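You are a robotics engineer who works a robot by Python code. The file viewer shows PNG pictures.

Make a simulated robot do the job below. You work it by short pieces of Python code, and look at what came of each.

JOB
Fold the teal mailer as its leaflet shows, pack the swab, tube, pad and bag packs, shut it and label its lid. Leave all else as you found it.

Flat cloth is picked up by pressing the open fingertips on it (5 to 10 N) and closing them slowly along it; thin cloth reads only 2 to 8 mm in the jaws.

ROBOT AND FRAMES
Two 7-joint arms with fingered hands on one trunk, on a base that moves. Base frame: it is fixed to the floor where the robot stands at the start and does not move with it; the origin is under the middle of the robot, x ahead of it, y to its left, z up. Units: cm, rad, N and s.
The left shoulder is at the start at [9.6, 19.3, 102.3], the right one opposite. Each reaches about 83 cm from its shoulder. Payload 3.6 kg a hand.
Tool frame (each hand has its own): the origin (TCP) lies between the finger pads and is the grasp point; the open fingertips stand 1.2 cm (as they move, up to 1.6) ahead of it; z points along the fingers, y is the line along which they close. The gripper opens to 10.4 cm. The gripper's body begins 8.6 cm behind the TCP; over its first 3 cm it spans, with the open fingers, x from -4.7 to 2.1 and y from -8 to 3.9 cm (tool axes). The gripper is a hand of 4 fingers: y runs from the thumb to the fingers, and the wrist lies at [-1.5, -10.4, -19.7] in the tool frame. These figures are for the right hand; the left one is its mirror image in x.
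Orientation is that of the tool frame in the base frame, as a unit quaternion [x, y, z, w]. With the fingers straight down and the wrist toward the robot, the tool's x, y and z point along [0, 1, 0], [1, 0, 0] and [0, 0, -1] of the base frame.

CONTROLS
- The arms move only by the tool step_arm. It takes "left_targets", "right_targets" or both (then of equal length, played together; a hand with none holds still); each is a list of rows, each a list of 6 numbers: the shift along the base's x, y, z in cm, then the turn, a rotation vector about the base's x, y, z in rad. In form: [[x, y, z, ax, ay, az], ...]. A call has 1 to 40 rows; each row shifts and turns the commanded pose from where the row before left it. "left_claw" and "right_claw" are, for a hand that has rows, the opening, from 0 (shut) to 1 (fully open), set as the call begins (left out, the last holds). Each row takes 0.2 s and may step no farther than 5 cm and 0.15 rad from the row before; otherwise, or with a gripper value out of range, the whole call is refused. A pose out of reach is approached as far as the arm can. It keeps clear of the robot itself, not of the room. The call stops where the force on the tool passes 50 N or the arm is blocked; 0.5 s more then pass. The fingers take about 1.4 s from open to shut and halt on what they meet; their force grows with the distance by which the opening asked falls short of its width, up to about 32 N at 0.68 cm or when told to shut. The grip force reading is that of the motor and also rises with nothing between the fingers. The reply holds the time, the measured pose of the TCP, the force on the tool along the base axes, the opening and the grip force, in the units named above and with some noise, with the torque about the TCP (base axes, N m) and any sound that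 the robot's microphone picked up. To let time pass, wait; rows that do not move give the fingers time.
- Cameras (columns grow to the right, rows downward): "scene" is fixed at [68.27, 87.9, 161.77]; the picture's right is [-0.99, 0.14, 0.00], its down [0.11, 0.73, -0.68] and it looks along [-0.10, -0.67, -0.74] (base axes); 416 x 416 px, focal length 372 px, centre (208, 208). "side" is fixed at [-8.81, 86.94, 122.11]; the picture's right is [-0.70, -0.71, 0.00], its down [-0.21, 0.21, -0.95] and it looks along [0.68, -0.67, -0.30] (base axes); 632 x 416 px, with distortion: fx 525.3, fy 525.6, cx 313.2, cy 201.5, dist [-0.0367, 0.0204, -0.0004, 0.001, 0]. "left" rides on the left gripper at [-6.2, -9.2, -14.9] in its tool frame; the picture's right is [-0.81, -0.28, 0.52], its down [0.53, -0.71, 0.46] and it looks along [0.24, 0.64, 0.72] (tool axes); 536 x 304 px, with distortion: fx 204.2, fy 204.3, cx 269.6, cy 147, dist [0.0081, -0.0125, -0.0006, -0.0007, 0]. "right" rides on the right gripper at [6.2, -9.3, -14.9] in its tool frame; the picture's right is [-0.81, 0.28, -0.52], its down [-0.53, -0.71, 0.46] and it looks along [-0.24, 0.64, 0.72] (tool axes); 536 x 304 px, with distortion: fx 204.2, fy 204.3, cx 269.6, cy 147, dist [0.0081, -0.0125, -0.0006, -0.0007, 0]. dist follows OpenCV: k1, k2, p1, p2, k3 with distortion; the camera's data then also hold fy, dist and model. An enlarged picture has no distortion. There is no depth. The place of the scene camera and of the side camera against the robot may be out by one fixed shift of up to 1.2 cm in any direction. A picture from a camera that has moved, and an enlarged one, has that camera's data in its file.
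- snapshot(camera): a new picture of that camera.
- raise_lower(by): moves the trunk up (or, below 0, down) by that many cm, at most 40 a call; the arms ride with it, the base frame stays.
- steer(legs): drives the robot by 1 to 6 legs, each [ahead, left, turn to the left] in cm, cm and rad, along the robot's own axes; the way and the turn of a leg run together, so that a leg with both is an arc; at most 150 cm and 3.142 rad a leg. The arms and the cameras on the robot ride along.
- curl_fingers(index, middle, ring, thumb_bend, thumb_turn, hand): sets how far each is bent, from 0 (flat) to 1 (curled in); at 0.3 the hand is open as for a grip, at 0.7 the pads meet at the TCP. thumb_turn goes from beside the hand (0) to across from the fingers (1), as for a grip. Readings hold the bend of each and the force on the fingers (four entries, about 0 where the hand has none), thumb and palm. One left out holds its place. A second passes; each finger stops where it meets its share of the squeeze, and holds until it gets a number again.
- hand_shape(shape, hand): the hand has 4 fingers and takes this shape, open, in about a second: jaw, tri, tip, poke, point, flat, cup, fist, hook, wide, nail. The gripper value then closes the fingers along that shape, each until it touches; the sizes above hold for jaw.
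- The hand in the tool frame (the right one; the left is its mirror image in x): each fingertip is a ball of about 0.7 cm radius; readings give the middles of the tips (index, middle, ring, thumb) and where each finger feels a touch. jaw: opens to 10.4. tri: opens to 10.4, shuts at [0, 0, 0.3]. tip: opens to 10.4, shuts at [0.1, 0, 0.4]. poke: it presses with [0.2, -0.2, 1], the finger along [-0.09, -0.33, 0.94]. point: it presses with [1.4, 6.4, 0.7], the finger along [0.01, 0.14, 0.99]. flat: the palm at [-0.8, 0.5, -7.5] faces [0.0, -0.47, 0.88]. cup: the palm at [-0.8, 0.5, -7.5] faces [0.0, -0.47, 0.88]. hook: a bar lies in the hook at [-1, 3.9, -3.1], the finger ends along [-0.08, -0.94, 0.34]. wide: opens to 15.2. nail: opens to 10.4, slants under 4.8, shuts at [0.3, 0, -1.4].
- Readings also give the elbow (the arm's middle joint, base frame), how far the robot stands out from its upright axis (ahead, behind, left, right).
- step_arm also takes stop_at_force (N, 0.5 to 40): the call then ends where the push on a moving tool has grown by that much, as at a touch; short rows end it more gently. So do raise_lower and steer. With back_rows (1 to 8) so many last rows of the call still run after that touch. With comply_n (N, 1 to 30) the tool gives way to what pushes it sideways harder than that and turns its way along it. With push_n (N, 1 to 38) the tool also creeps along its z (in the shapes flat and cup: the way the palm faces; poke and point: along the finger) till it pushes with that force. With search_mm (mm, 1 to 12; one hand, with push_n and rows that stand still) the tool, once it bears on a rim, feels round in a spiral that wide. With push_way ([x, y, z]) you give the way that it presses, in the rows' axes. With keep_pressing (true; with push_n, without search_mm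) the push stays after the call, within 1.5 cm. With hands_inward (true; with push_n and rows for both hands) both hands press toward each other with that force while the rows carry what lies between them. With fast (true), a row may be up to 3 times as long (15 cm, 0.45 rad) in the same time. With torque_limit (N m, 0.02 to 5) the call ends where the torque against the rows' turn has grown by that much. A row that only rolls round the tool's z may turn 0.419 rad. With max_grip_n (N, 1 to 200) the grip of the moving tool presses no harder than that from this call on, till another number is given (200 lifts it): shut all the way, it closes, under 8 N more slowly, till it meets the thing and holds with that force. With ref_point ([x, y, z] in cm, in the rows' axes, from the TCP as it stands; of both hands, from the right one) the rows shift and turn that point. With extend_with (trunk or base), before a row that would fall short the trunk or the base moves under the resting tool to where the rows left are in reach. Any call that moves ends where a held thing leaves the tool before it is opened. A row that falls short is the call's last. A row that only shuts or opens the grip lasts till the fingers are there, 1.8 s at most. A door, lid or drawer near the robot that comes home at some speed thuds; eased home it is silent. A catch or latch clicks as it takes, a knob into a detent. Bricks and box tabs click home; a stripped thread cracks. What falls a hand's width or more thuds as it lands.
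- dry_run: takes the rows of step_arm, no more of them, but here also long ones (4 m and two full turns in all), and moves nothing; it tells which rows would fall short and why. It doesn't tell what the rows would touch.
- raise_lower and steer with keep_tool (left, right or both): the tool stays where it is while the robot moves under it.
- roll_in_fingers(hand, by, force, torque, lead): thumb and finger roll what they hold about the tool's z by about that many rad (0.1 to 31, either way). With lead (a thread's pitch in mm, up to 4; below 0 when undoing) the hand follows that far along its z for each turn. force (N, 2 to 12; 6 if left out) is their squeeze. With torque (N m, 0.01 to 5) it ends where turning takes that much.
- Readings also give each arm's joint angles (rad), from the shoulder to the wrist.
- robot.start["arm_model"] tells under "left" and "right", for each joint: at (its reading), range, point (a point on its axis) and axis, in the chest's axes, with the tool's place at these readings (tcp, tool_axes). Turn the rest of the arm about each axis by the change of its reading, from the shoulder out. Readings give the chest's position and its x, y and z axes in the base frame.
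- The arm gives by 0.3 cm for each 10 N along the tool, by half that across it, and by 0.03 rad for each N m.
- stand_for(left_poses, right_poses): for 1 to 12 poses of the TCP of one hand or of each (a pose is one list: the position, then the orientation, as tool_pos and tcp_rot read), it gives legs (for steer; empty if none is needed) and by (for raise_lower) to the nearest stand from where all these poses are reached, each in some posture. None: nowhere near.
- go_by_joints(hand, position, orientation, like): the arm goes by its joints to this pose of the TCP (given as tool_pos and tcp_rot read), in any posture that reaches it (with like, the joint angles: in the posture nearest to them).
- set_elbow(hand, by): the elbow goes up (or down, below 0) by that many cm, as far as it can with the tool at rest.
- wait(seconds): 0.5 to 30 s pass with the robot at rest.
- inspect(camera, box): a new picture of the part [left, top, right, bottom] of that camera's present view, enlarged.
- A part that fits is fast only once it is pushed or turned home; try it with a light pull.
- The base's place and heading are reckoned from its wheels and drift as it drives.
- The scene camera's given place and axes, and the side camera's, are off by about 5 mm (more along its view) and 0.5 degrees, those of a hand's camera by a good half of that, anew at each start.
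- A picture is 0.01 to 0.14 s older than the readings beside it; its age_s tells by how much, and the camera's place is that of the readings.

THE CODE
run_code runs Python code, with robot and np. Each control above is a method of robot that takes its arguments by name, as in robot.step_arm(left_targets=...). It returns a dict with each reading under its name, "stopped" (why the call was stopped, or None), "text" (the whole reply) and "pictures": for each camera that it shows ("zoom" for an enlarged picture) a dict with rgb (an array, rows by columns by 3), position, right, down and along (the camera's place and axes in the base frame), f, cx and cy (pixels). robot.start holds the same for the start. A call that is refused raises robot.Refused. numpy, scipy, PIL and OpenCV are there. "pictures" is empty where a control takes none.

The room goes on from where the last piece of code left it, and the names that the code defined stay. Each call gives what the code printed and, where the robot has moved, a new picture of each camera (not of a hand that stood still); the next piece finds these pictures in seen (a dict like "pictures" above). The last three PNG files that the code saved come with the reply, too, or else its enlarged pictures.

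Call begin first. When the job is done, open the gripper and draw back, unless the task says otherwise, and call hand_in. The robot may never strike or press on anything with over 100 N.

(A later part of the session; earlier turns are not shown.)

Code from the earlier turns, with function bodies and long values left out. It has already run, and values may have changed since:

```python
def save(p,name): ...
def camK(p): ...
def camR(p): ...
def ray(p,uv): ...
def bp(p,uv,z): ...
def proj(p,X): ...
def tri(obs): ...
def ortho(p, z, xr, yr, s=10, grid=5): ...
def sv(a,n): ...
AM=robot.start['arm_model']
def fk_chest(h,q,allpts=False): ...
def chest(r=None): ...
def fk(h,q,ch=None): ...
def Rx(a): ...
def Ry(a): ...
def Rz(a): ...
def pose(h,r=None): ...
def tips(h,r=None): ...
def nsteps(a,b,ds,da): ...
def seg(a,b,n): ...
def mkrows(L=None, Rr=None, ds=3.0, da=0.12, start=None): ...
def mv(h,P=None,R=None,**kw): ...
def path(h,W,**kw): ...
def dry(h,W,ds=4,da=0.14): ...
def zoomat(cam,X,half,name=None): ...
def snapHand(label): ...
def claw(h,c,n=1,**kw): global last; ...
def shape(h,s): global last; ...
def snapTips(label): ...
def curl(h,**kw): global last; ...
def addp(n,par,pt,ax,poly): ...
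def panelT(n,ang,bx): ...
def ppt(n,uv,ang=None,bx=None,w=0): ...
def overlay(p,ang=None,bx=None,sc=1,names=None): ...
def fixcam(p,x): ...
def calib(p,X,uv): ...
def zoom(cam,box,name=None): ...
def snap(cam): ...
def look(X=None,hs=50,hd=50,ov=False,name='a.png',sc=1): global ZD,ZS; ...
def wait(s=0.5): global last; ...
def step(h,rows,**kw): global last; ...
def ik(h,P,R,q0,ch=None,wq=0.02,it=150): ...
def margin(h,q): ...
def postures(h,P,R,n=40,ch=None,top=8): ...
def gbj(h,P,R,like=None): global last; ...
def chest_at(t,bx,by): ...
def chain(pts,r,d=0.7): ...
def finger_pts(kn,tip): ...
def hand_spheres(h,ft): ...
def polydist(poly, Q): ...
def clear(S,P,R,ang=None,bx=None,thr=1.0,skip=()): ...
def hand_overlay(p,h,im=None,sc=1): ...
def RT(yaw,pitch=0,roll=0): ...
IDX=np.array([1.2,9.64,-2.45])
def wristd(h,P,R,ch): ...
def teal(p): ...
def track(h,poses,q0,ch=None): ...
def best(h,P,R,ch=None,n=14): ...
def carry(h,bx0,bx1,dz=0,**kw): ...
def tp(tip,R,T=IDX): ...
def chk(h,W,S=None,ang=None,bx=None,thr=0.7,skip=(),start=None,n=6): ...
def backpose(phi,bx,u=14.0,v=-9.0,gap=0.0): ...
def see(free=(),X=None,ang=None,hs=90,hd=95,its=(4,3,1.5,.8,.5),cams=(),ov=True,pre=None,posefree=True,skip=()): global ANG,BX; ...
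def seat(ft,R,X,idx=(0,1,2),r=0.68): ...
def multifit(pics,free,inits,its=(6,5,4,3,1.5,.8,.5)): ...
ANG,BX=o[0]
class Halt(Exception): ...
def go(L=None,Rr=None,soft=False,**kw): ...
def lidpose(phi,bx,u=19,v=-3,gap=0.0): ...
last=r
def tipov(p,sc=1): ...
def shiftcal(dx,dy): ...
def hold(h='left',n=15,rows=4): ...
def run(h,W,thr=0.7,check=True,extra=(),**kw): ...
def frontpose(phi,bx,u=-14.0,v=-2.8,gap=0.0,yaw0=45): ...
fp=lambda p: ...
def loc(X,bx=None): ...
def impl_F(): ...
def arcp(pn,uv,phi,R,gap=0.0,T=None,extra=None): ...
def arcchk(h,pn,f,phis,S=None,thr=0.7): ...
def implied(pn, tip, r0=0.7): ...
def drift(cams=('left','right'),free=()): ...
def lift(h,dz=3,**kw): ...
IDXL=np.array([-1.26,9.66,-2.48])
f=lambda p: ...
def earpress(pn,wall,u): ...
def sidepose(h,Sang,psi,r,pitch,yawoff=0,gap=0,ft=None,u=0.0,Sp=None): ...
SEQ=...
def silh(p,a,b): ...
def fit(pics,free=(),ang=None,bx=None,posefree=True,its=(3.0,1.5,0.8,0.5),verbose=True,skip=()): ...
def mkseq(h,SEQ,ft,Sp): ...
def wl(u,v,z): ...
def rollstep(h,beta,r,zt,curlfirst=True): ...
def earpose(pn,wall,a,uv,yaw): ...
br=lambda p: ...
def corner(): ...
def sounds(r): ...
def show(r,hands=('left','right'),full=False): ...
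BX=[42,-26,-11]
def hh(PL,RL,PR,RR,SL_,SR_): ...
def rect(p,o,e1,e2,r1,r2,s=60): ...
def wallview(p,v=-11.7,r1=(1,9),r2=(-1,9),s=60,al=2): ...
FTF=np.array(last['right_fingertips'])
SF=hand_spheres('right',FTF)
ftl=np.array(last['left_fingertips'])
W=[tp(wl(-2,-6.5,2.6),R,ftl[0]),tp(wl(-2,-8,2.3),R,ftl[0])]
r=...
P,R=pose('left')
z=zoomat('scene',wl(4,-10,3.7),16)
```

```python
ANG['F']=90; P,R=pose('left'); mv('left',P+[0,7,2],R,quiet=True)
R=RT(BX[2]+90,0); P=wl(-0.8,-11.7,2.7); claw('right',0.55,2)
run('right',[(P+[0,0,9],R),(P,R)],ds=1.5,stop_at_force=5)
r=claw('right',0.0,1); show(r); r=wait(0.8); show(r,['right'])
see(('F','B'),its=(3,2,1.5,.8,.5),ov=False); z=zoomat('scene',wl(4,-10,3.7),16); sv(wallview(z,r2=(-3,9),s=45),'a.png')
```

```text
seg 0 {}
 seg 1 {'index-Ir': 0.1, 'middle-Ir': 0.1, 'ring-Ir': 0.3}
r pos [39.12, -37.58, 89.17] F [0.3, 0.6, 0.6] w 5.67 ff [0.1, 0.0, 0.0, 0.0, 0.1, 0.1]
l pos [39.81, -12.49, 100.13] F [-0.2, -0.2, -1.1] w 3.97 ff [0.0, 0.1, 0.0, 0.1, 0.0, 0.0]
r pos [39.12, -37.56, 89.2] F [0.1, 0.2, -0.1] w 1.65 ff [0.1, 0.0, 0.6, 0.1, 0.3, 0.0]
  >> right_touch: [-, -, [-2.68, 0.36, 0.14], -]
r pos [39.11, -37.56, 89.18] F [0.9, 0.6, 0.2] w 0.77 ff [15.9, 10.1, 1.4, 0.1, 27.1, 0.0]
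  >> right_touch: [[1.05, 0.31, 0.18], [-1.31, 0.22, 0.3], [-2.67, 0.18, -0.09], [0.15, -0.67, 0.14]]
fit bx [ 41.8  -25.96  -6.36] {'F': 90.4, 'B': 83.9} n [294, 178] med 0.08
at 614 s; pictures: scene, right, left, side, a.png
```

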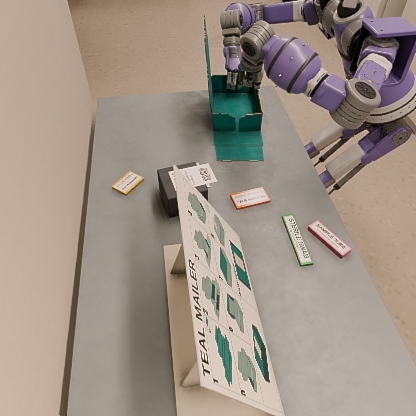

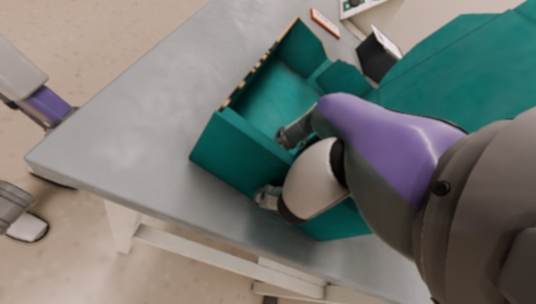

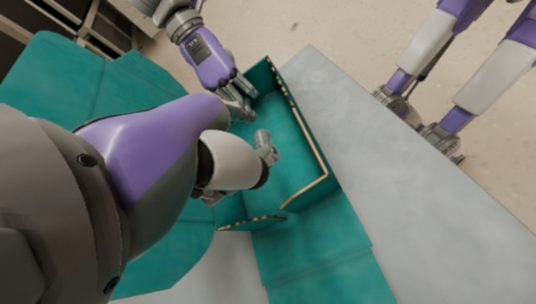

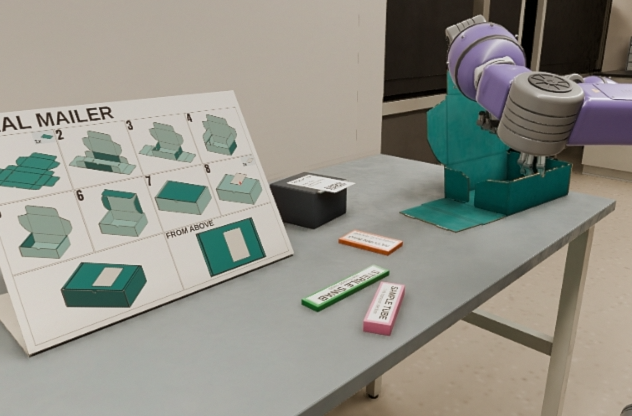

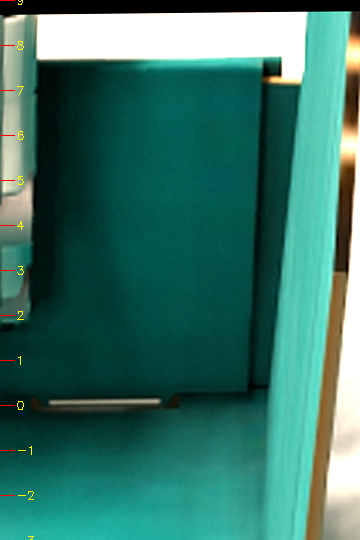

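```python
r=claw('right',0.5,3); show(r,['right']); lift('right',9); r=wait(0.5); show(r,['right'])
see(('F','B'),its=(3,2,1.5,.8,.5),ov=False); z=zoomat('scene',wl(4,-10,3.7),16); z2=zoomat('side',wl(4,-11.7,3.7),30); sv(np.hstack([wallview(z,r2=(-2,9),s=45),wallview(z2,r2=(-2,9),s=45)]),'a.png')
```

```text
r pos [39.12, -37.57, 89.2] F [0.6, -0.6, -0.9] w 5.16 ff [0.0, 0.1, 0.0, 0.1, 0.0, 0.0]
r pos [39.17, -37.72, 98.14] F [0.1, 0.9, 0.0] w 5.16 ff [0.0, 0.0, 0.1, 0.0, 0.0, 0.0]
fit bx [ 41.86 -25.88  -6.35] {'F': 90.0, 'B': 84.3} n [308, 179] med 0.09
at 619 s; pictures: scene, right, side, a.png
```

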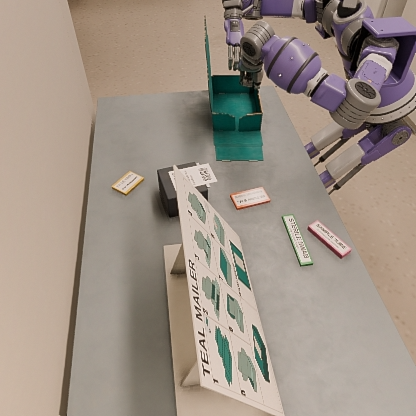

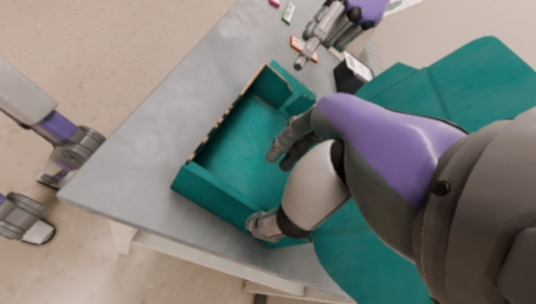

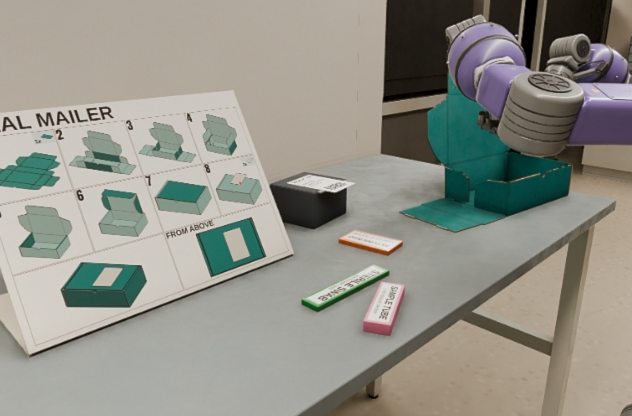

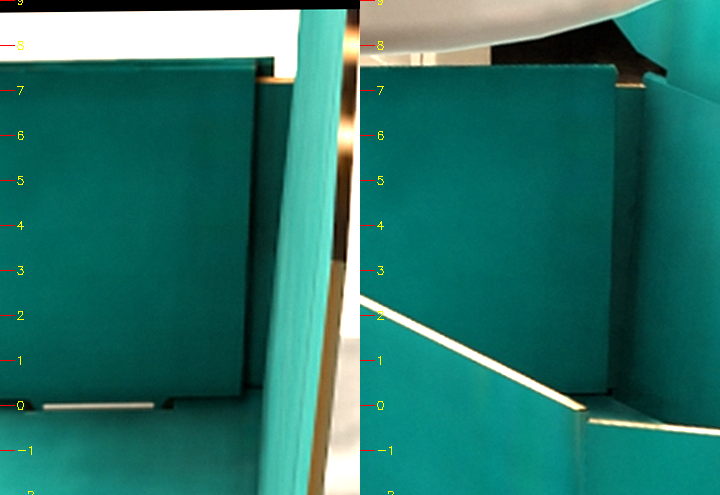

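```python
print(BX, ANG)
print(pose('left'), pose('right'))
print(SEQ)
look()
```

```text
[41.860581248363864, -25.876641017181793, -6.345920903166856] {'B': np.float64(84.324756184899), 'lid': 1.5, 'eBr': 90, 'F': np.float64(90.02175244145057), 'eFr': 90, 'Sr': 90, 'eFl': 79, 'eBl': 81, 'Pr': 70, 'Ir': 85}
(array([ 39.81, -12.5 , 100.13]), array([[ 1.  , -0.09,  0.01],
       [-0.09, -0.99,  0.1 ],
       [-0.  , -0.1 , -0.99]])) (array([ 39.17, -37.72,  98.14]), array([[-1.  ,  0.08,  0.  ],
       [ 0.08,  1.  , -0.  ],
       [-0.  ,  0.  , -1.  ]]))
[(-3, 0, 0.5, 58, 12), (15, 0, 1, 60, 12), (30, 0, 2, 62, 10), (45, 0, 3.5, 64, 8), (60, 0, 4.5, 64, 5), (75, 0, 5, 62, 2), (90, 0, 5, 58, 0), (90, 25, 5, 50, 0), (90, 50, 5, 42, 0), (90, 75, 5, 33, 0), (90, 95, 5, 25, 0)]
at 619 s; pictures: a.png
```

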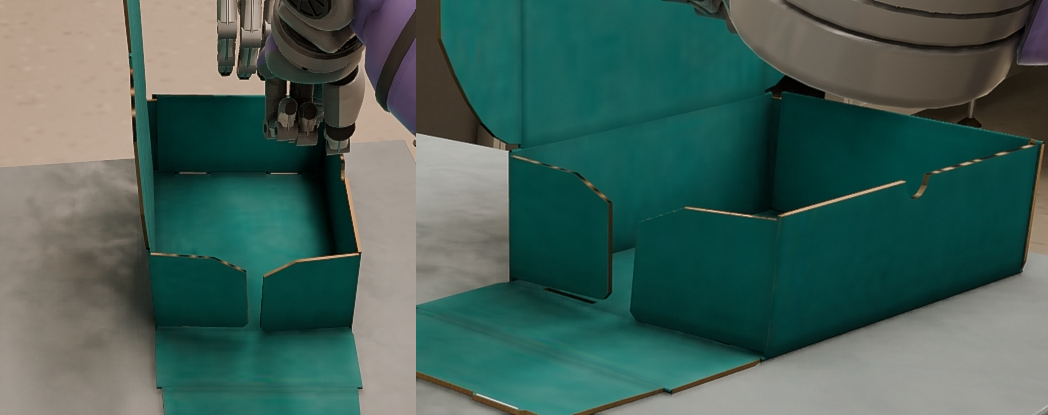

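```python
print(FTF)
a=snap('scene'); b=snap('side')
import cv2
sv(cv2.resize(a['rgb'],(832,832),interpolation=cv2.INTER_CUBIC),'b.png'); sv(cv2.resize(b['rgb'],(1264,832),interpolation=cv2.INTER_CUBIC),'c.png')
```

```text
[[ 0.63 -0.52 -5.81]
 [-1.01 -0.64 -5.61]
 [-2.45 -1.11 -6.26]
 [ 2.04  1.72 -2.04]]
at 619 s; pictures: b.png, c.png
```

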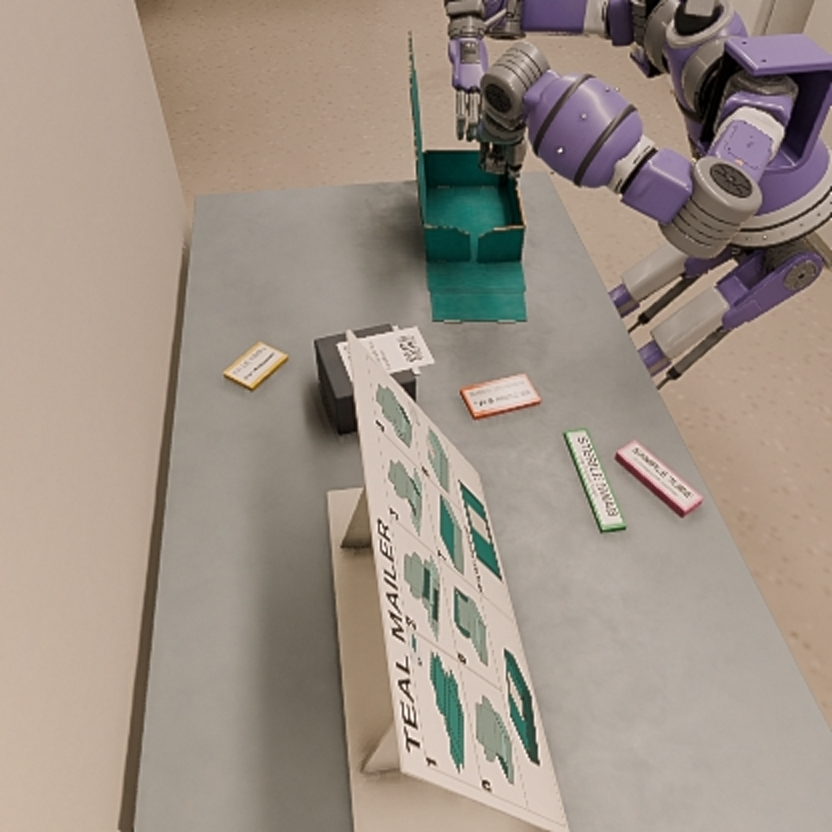

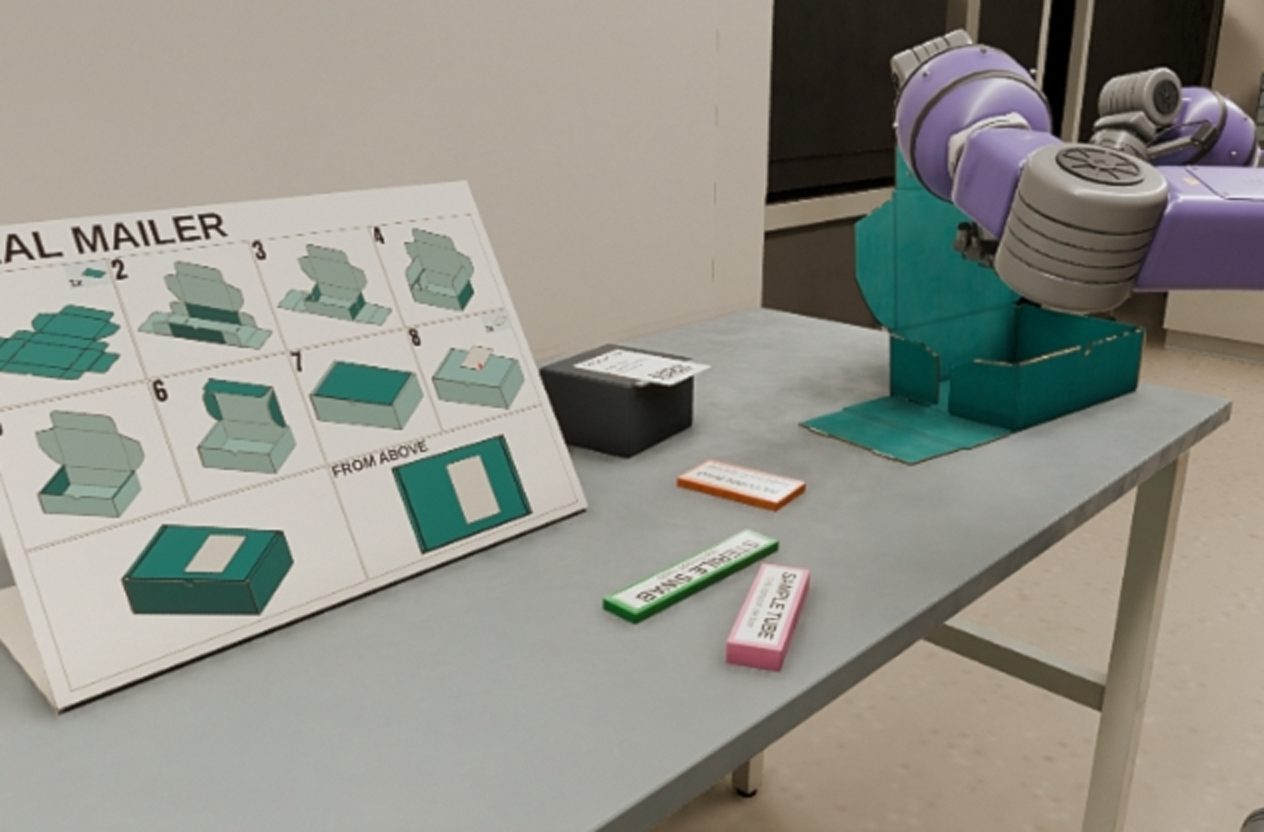

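```python
ANG.update(Pr=80,Ir=100)
print(loc(pose('right')[0]), last['right_joints'] if 'right_joints' in last else [k for k in last.keys()])
shape('right','fist')
ft=np.array(last['right_fingertips']); print(ft)
R=RT(BX[2]+90)
P=wl(0,-11.85,8.8)-R@(ft[3]+[0,0,0.7])
print(loc(P))
mv('right',P,R,ds=1.0)
print(loc(tips('right')))
a=zoomat('scene',wl(0,-11.7,4),34); sv(wallview(a,r1=(-9,9),s=50),'b.png')
look()
```

```text
[ -1.37 -12.07  11.78] ['stopped', 'text', 'time_s', 'left_tool_pos', 'left_tcp_rot', 'left_wrist_force', 'left_mean force', 'left_torque', 'left_width', 'left_gripper_force', 'left_shape', 'left_bend', 'left_finger forces', 'left_fingertips', 'left_joint angles', 'left_elbow', 'right_tool_pos', 'right_tcp_rot', 'right_wrist_force', 'right_mean force', 'right_torque', 'right_width', 'right_gripper_force', 'right_shape', 'right_bend', 'right_finger forces', 'right_fingertips', 'right_joint angles', 'right_elbow', 'trunk travel left (down, up)', 'robot x, y, heading', 'stands out', 'chest position', 'chest axes', 'pictures']
[[ 0.59 -0.43 -5.57]
 [-1.03 -0.86 -5.26]
 [-2.48 -1.09 -5.63]
 [ 2.05  2.15 -1.91]]
[  2.05 -14.     7.59]
r pos [42.28, -40.05, 94.04] F [0.6, -0.7, -0.1] w 0.01 ff [0.0, 0.0, 0.0, 0.1, 0.1, 0.0]
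[[  1.41 -14.49  13.46]
 [  3.06 -14.75  13.37]
 [  4.49 -15.07  13.81]
 [ -0.03 -12.16   9.6 ]]
at 622 s; pictures: scene, right, side, b.png, a.png
```

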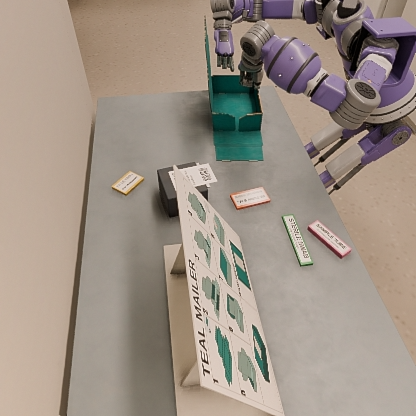

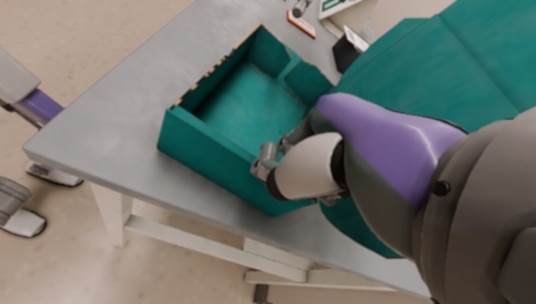

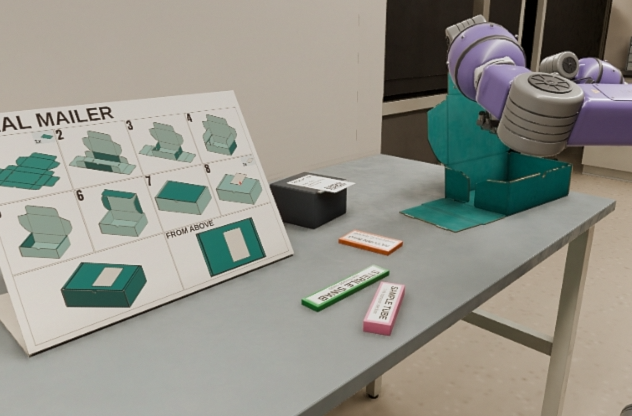

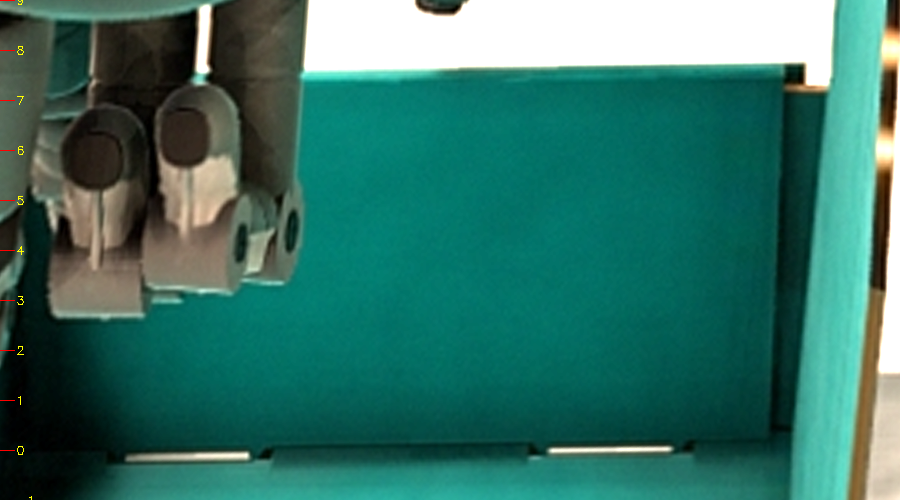

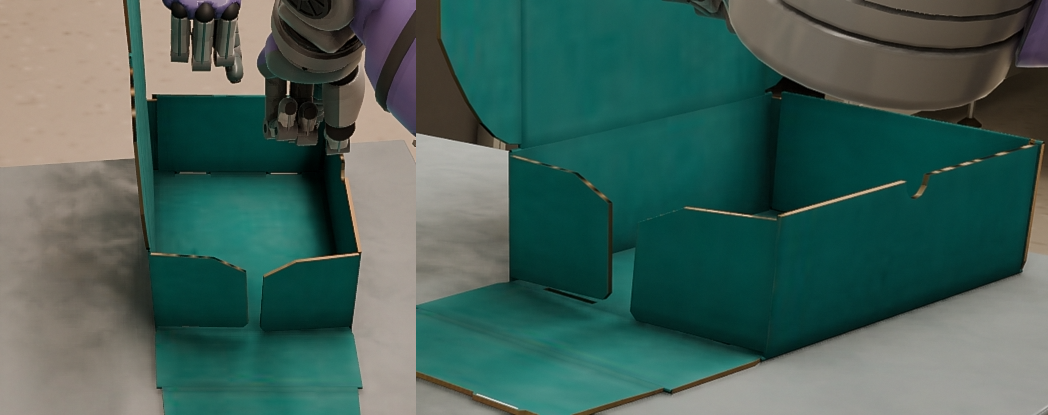

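```python
ft=np.array(last['right_fingertips']); print(ft)
P=wl(0,-11.85,8.2)-R@(ft[3]+[0,0,0.7])
mv('right',P,R,ds=0.5,stop_at_force=3,soft=True)
r=step('right',[[0,0,-0.25,0,0,0]]*5,stop_at_force=3); show(r,['right']); print(loc(tips('right'))[3])
for n in (12,20,27):
    r=step('right',[[0]*6]*5,push_n=n,push_way=[0,0,-1],keep_pressing=True); show(r,['right']); print(n,loc(tips('right'))[3])
a=zoomat('scene',wl(0,-11.7,4),34); sv(wallview(a,r1=(-9,9),s=50),'b.png')
look()
```

```text
[[ 0.57 -0.45 -5.78]
 [-1.08 -0.71 -5.69]
 [-2.51 -1.03 -6.13]
 [ 2.01  1.88 -1.92]]
r pos [42.36, -39.75, 93.46] F [0.6, 0.6, -0.5] w 0.01 ff [0.0, 0.0, 0.0, 0.0, 0.0, 0.0]
STOPPED: stopped in row 5 (right hand): the force on the tool changed by as much as was asked; the commanded pose now lies on the row's line, as far along as the tool go
r pos [42.3, -39.75, 92.62] F [0.1, 0.3, 1.0] w 0.01 ff [0.0, 0.0, 0.0, 0.0, 1.2, 0.0]
  >> right_touch: [-, -, -, [1.61, 1.69, -1.11]]
   ## ["stopped in row 5 (right hand): the force on the tool changed by as much as was asked; the commanded pose now lies on the row's line, as far along as the tool got"]
[ -0.04 -11.92   8.27]
r pos [42.39, -39.61, 92.33] F [-0.3, -3.8, 11.7] w 9.61 ff [0.0, 0.1, 0.0, 0.0, 12.3, 0.1]
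  >> right_touch: [-, -, -, [1.61, 1.62, -1.43]]
  >> heard: click, click
   ## ['heard: click, click']
12 [  0.14 -11.7    8.19]
r pos [42.39, -39.58, 92.3] F [-0.9, -4.3, 18.8] w 9.61 ff [0.0, 0.0, 0.1, 0.0, 19.8, 0.0]
  >> right_touch: [-, -, -, [1.6, 1.74, -1.31]]
20 [  0.25 -11.65   8.08]
r pos [42.39, -39.5, 92.13] F [-0.5, -4.5, 26.7] w 0.0 ff [0.0, 0.0, 0.0, 0.0, 26.7, 0.1]
  >> right_touch: [-, -, -, [1.88, 1.62, -1.44]]
27 [  0.01 -11.67   7.9 ]
at 629 s; pictures: scene, right, side, b.png, a.png
```

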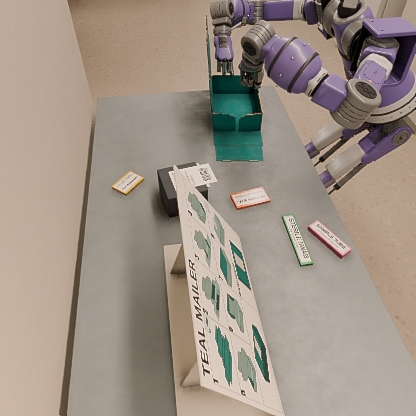

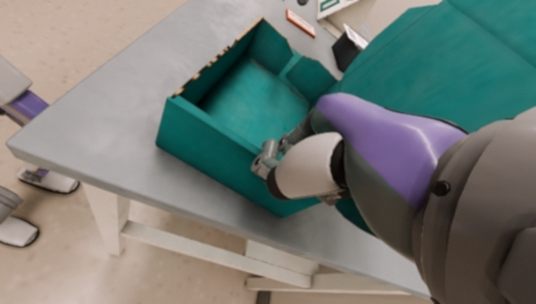

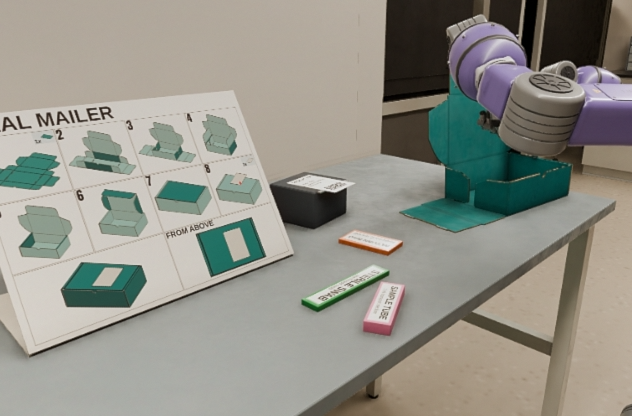

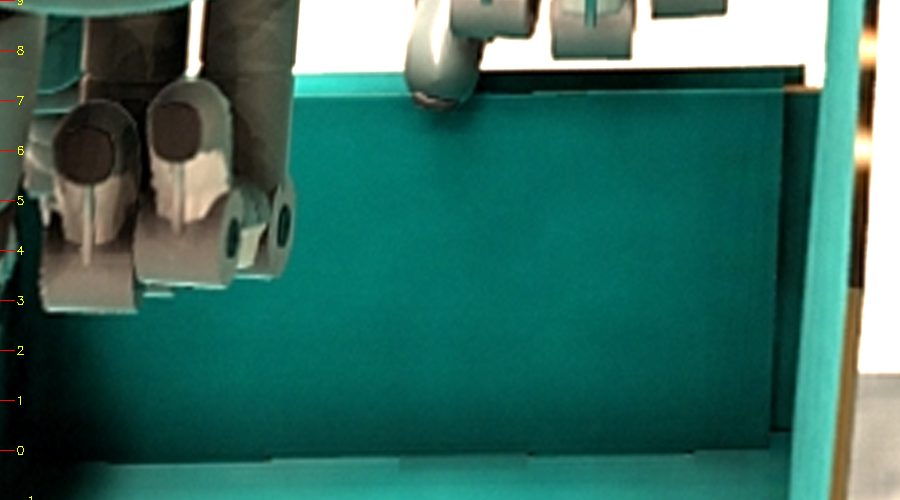

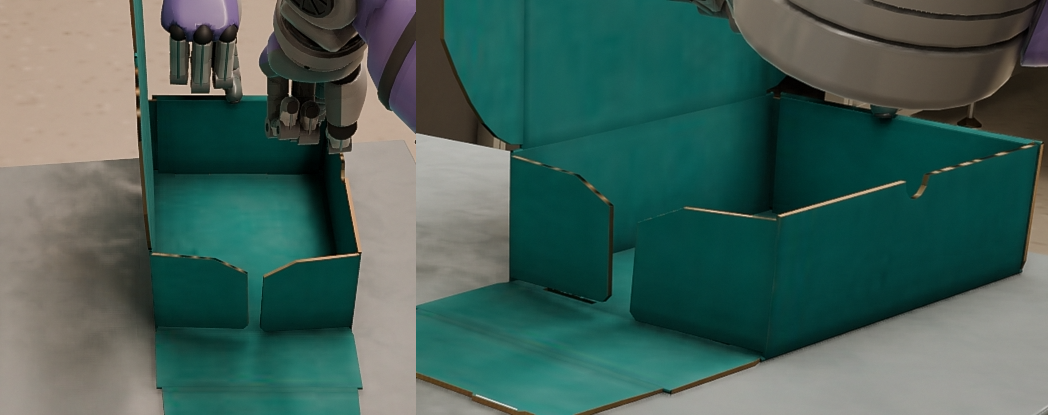

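```python
lift('right',1.5); show(last,['right'])
ANG.update(Pr=95,Ir=85)
pics=see(free=('B','lid','eFl','eBl'),its=(2,1.5,.8,.5),cams=('left',),hs=70,hd=85)
print(BX,ANG)
a=zoomat('scene',wl(0,-11.7,4),34); 
L=pics[2]; sv(np.hstack([cv2.resize(L['rgb'],None,fx=1.645,fy=1.645)[:500],wallview(a,r1=(-9,9),s=50)[:500]]),'b.png')
a=zoomat('scene',wl(0,12.4,3),34); save(a,'c.png')
```

```text
r pos [42.3, -39.56, 92.68] F [1.7, 2.3, 9.9] w 9.62 ff [0.0, 0.0, 0.0, 0.0, 10.6, 0.0]
  >> right_touch: [-, -, -, [1.86, 1.24, -0.96]]
fit bx [ 41.45 -26.09  -7.31] {'B': 85.8, 'lid': 0.9, 'eFl': 45.3, 'eBl': 43.6} n [317, 212, 159] med 0.13
[41.44765071600461, -26.093742150907822, -7.311644722230041] {'B': np.float64(85.7547703026889), 'lid': np.float64(0.9056947534595814), 'eBr': 90, 'F': np.float64(90.02175244145057), 'eFr': 90, 'Sr': 90, 'eFl': np.float64(45.26813482900354), 'eBl': np.float64(43.63222478575656), 'Pr': 95, 'Ir': 85}
at 630 s; pictures: scene, right, side, a.png, b.png, c.png
```

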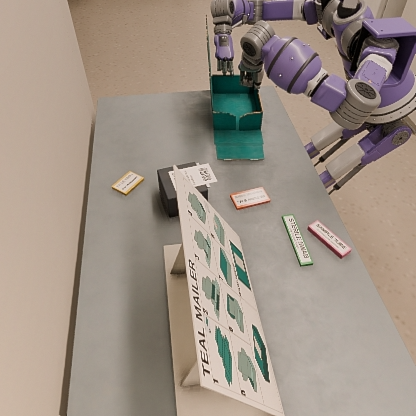

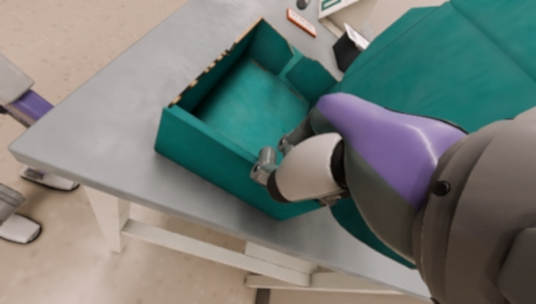

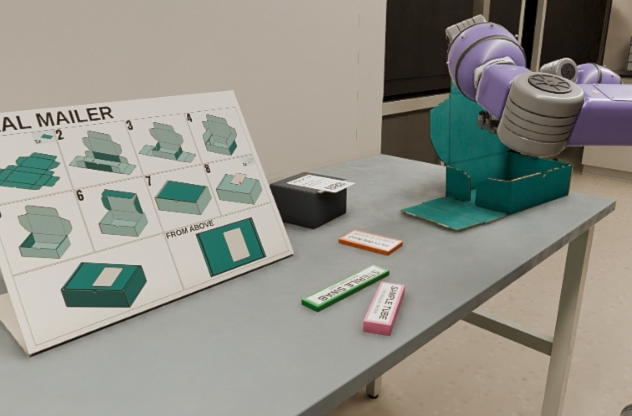

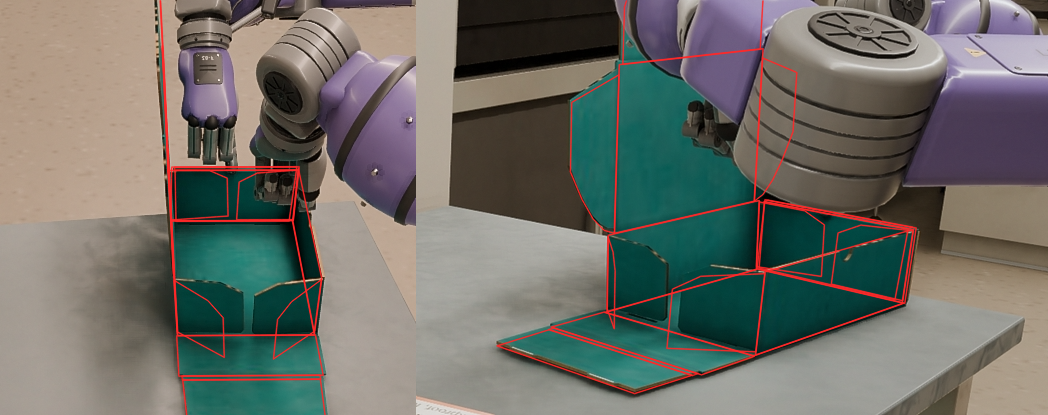

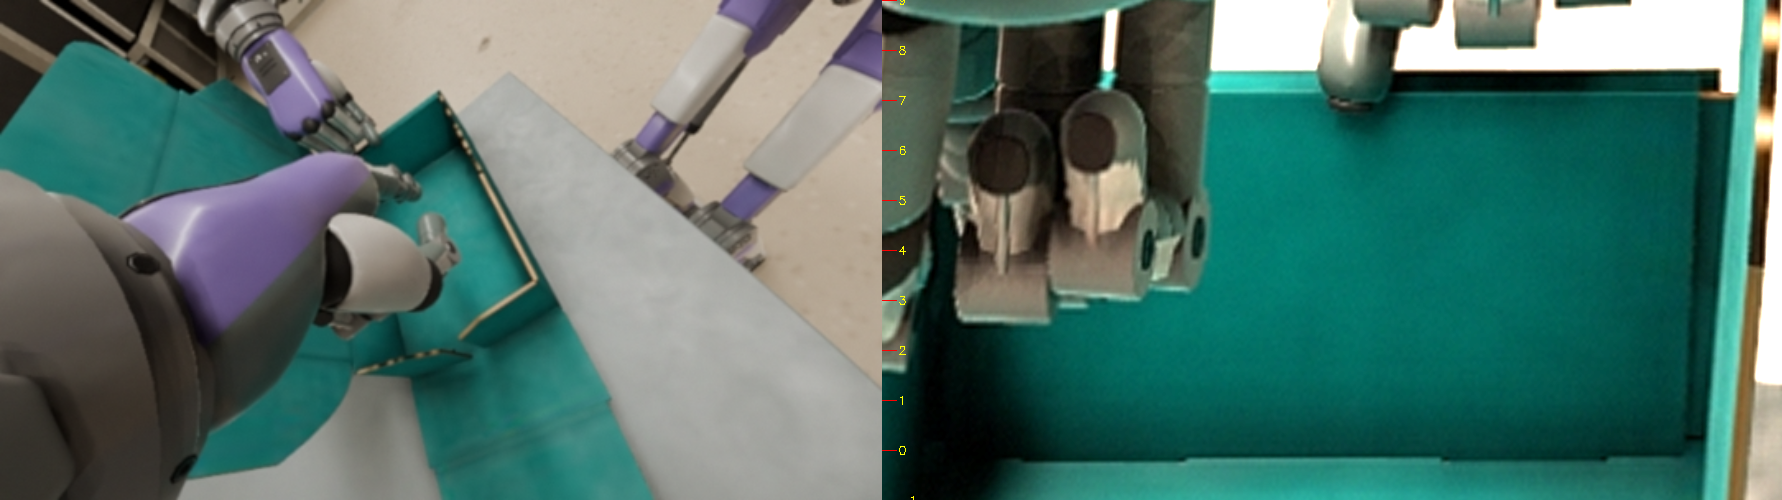

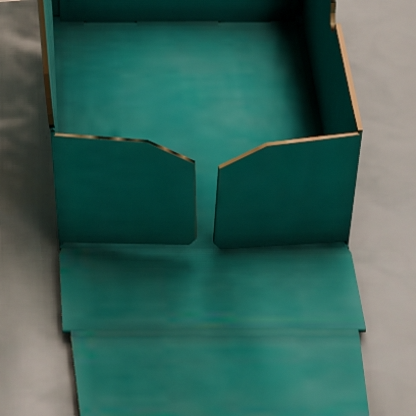

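```python
ANG.update(eFl=85,eBl=85)
lift('right',1.5); show(last,['right'])
pics=see(free=('B','lid'),its=(2,1.5,.8,.5),cams=('left',),hs=70,hd=85)
print(BX,ANG)
L=pics[2]
def topview(p,z,r1=(-10,10),r2=(5,20),s=40,al=1.6):
    im=cv2.convertScaleAbs(rect(p,wl(0,0,z),Rz(BX[2])@[1,0,0],Rz(BX[2])@[0,1,0],r1,r2,s),alpha=al)
    for v in range(int(np.ceil(r2[0])),int(r2[1])+1): y=int((r2[1]-v)*s); cv2.line(im,(0,y),(10,y),(255,0,0),1); cv2.putText(im,str(v),(12,y+4),0,0.35,(255,255,0))
    for u in range(int(np.ceil(r1[0])),int(r1[1])+1): x=int((u-r1[0])*s); cv2.line(im,(x,0),(x,10),(255,0,0),1); cv2.putText(im,str(u),(x-4,22),0,0.35,(255,255,0))
    return im
a=zoomat('scene',wl(0,12.4,3),34)
sv(np.hstack([topview(L,7.1),topview(a,7.1)]),'b.png'); sv(np.hstack([topview(L,0.1),topview(a,0.1)]),'c.png')
```

```text
r pos [42.19, -39.71, 93.56] F [-0.2, 0.1, 0.2] w 9.62 ff [0.2, 0.1, 0.0, 0.0, 0.1, 0.0]
fit bx [ 41.18 -26.85  -7.16] {'B': 86.2, 'lid': -0.0} n [290, 217, 168] med 0.12
[41.18083829117476, -26.848850902780132, -7.159889523969991] {'B': np.float64(86.23359292189812), 'lid': np.float64(-0.020446005584190602), 'eBr': 90, 'F': np.float64(90.02175244145057), 'eFr': 90, 'Sr': 90, 'eFl': 85, 'eBl': 85, 'Pr': 95, 'Ir': 85}
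at 631 s; pictures: scene, right, side, a.png, b.png, c.png
```

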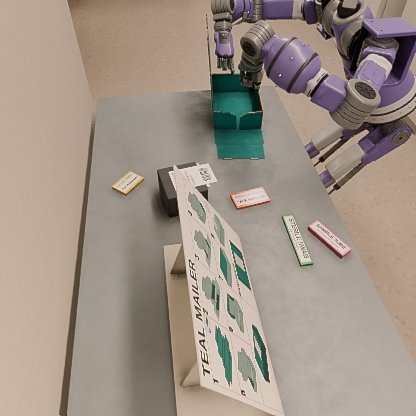

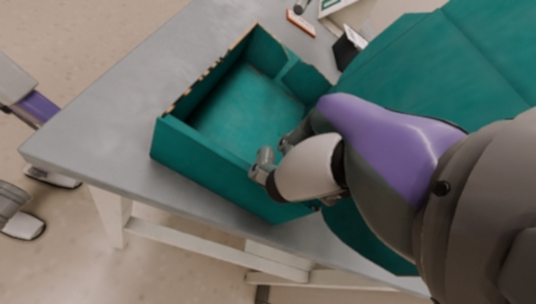

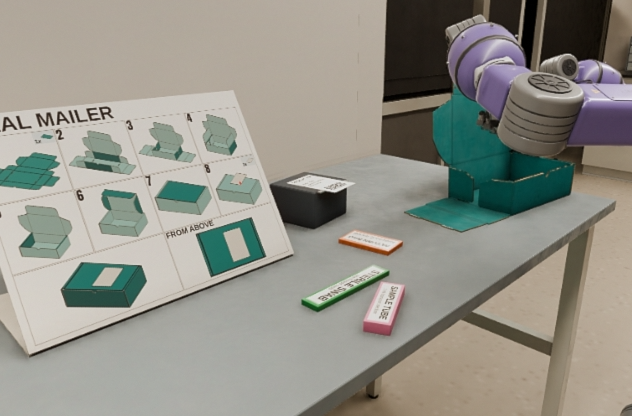

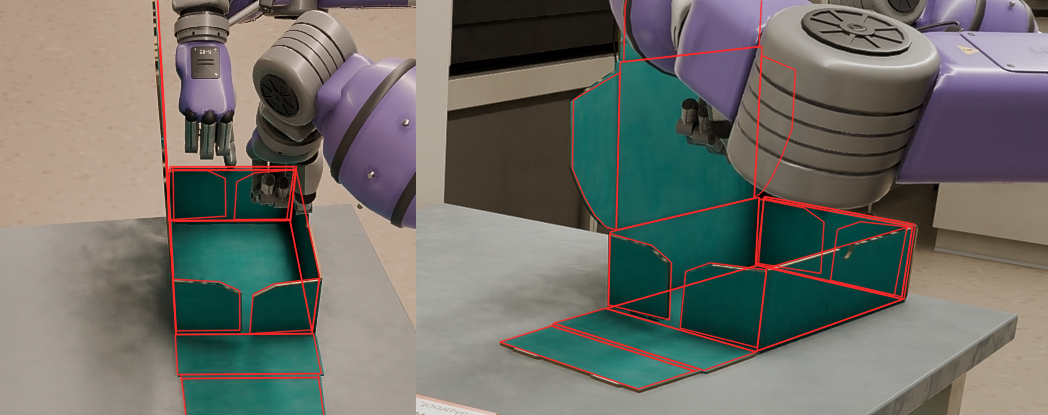

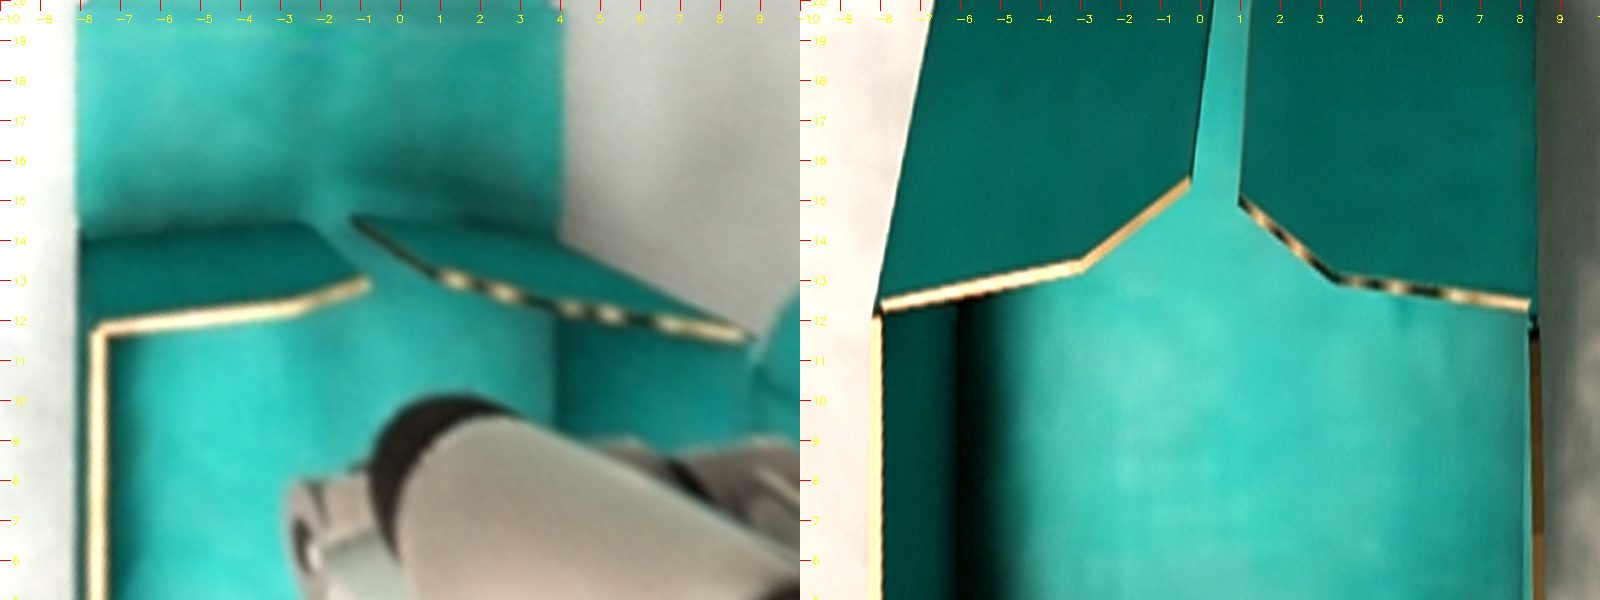

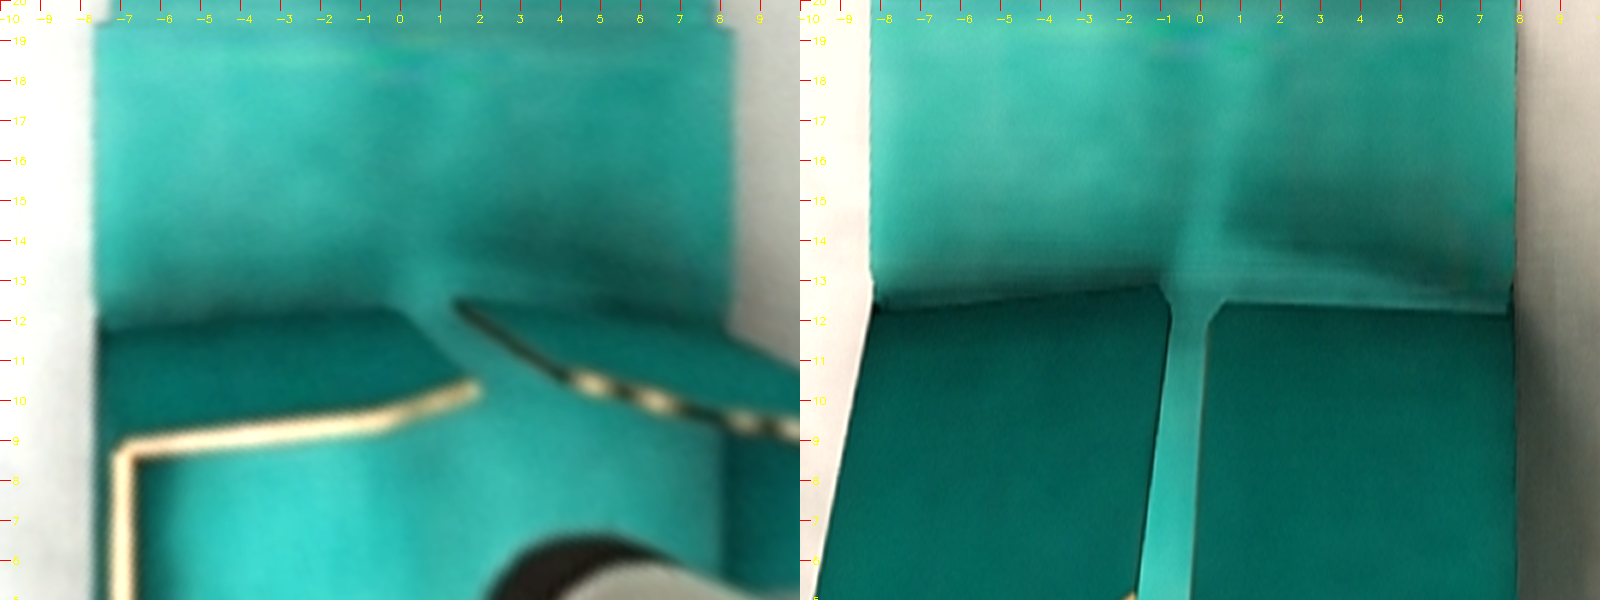

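```python
ANG.update(eFl=81,eBl=79)
print('L',last['left_joint angles'],'R',last['right_joint angles'], last['chest position'], last['robot x, y, heading'])
print(np.array(AM['left']['range']).T, np.array(AM['right']['range']).T)
print(IDX,IDXL,last['left_fingertips'],last['left_bend'])
FTJ=np.array([[0.6,5.9,0.3],[-1.1,5.9,0.4],[-2.8,6,0],[0,-6,0.2]]); FTJL=FTJ*[-1,1,1]
SJL=hand_spheres('left',FTJL); SJR=hand_spheres('right',FTJ)
W=mkseq('left',SEQ[3:],FTJL,SJL)
for w,s in zip(W,SEQ[3:]):
    b=best('left',*w); print(s,np.round(loc(w[0]),1),None if b is None else (b[0],b[1]), clear(SJL,*w,thr=0.5,skip=('Il','Pl','Sl')))
```

```text
L [2.115, 1.03, -1.215, 1.806, 2.047, -1.539, -0.808] R [1.763, 0.777, -0.991, 1.869, -1.456, 1.356, 2.695] [0.75, -31.84, 111.7] [-5.94, -31.8, 0.004]
[[-1.15 -0.4  -2.57  0.03 -2.86 -2.01 -3.  ]
 [ 2.97  2.57  2.57  2.51  2.86  2.01  3.  ]] [[-1.15 -0.4  -2.57  0.03 -2.86 -2.01 -3.  ]
 [ 2.97  2.57  2.57  2.51  2.86  2.01  3.  ]]
[ 1.2   9.64 -2.45] [-1.26  9.66 -2.48] [[-0.78, 8.3, -1.13], [1.03, -0.7, -5.67], [2.55, -1.01, -6.16], [-1.76, 3.15, -2.44]] [0.12, 1.0, 1.0, 1.0, 0.87]
(45, 0, 3.5, 64, 8) [-1.5 24.2  2.3] (0.15, array([ 1.2 ,  0.83, -0.47,  0.84,  2.67, -1.86, -1.69])) [('thumb', 'TABLE', -0.8), ('thenar', 'TABLE', -1.1), ('wrist', 'TABLE', -3.3), ('cam', 'TABLE', -1.6)]
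(60, 0, 4.5, 64, 5) [-1.4 22.5  5.3] (0.2, array([ 1.21,  0.87, -0.5 ,  0.96, -0.43,  1.8 ,  1.52])) [('thumb', 'TABLE', -0.7), ('wrist', 'TABLE', -0.4)]
(75, 0, 5, 62, 2) [-1.2 19.8  7.4] (0.28, array([ 1.23,  0.88, -0.52,  1.1 , -0.42,  1.73,  1.58])) []
(90, 0, 5, 58, 0) [-1.1 16.8  8.3] (0.37, array([ 1.26,  0.9 , -0.56,  1.23, -0.46,  1.64,  1.63])) []
(90, 25, 5, 50, 0) [-1.1 15.1  8.8] (0.46, array([ 1.3 ,  0.95, -0.6 ,  1.36, -0.55,  1.54,  1.69])) []
(90, 50, 5, 42, 0) [-1.1 13.6  8.3] (0.54, array([ 1.35,  0.97, -0.65,  1.47, -0.65,  1.47,  1.76])) []
(90, 75, 5, 33, 0) [-1.1 12.6  7.3] (0.64, array([ 1.51,  1.04, -0.88,  1.55, -0.69,  1.37,  1.78])) []
(90, 95, 5, 25, 0) [-1.1 12.3  6.3] (0.73, array([ 1.75,  1.09, -1.19,  1.61, -0.7 ,  1.28,  1.78])) []
at 631 s; pictures: none, as the robot has not moved
```

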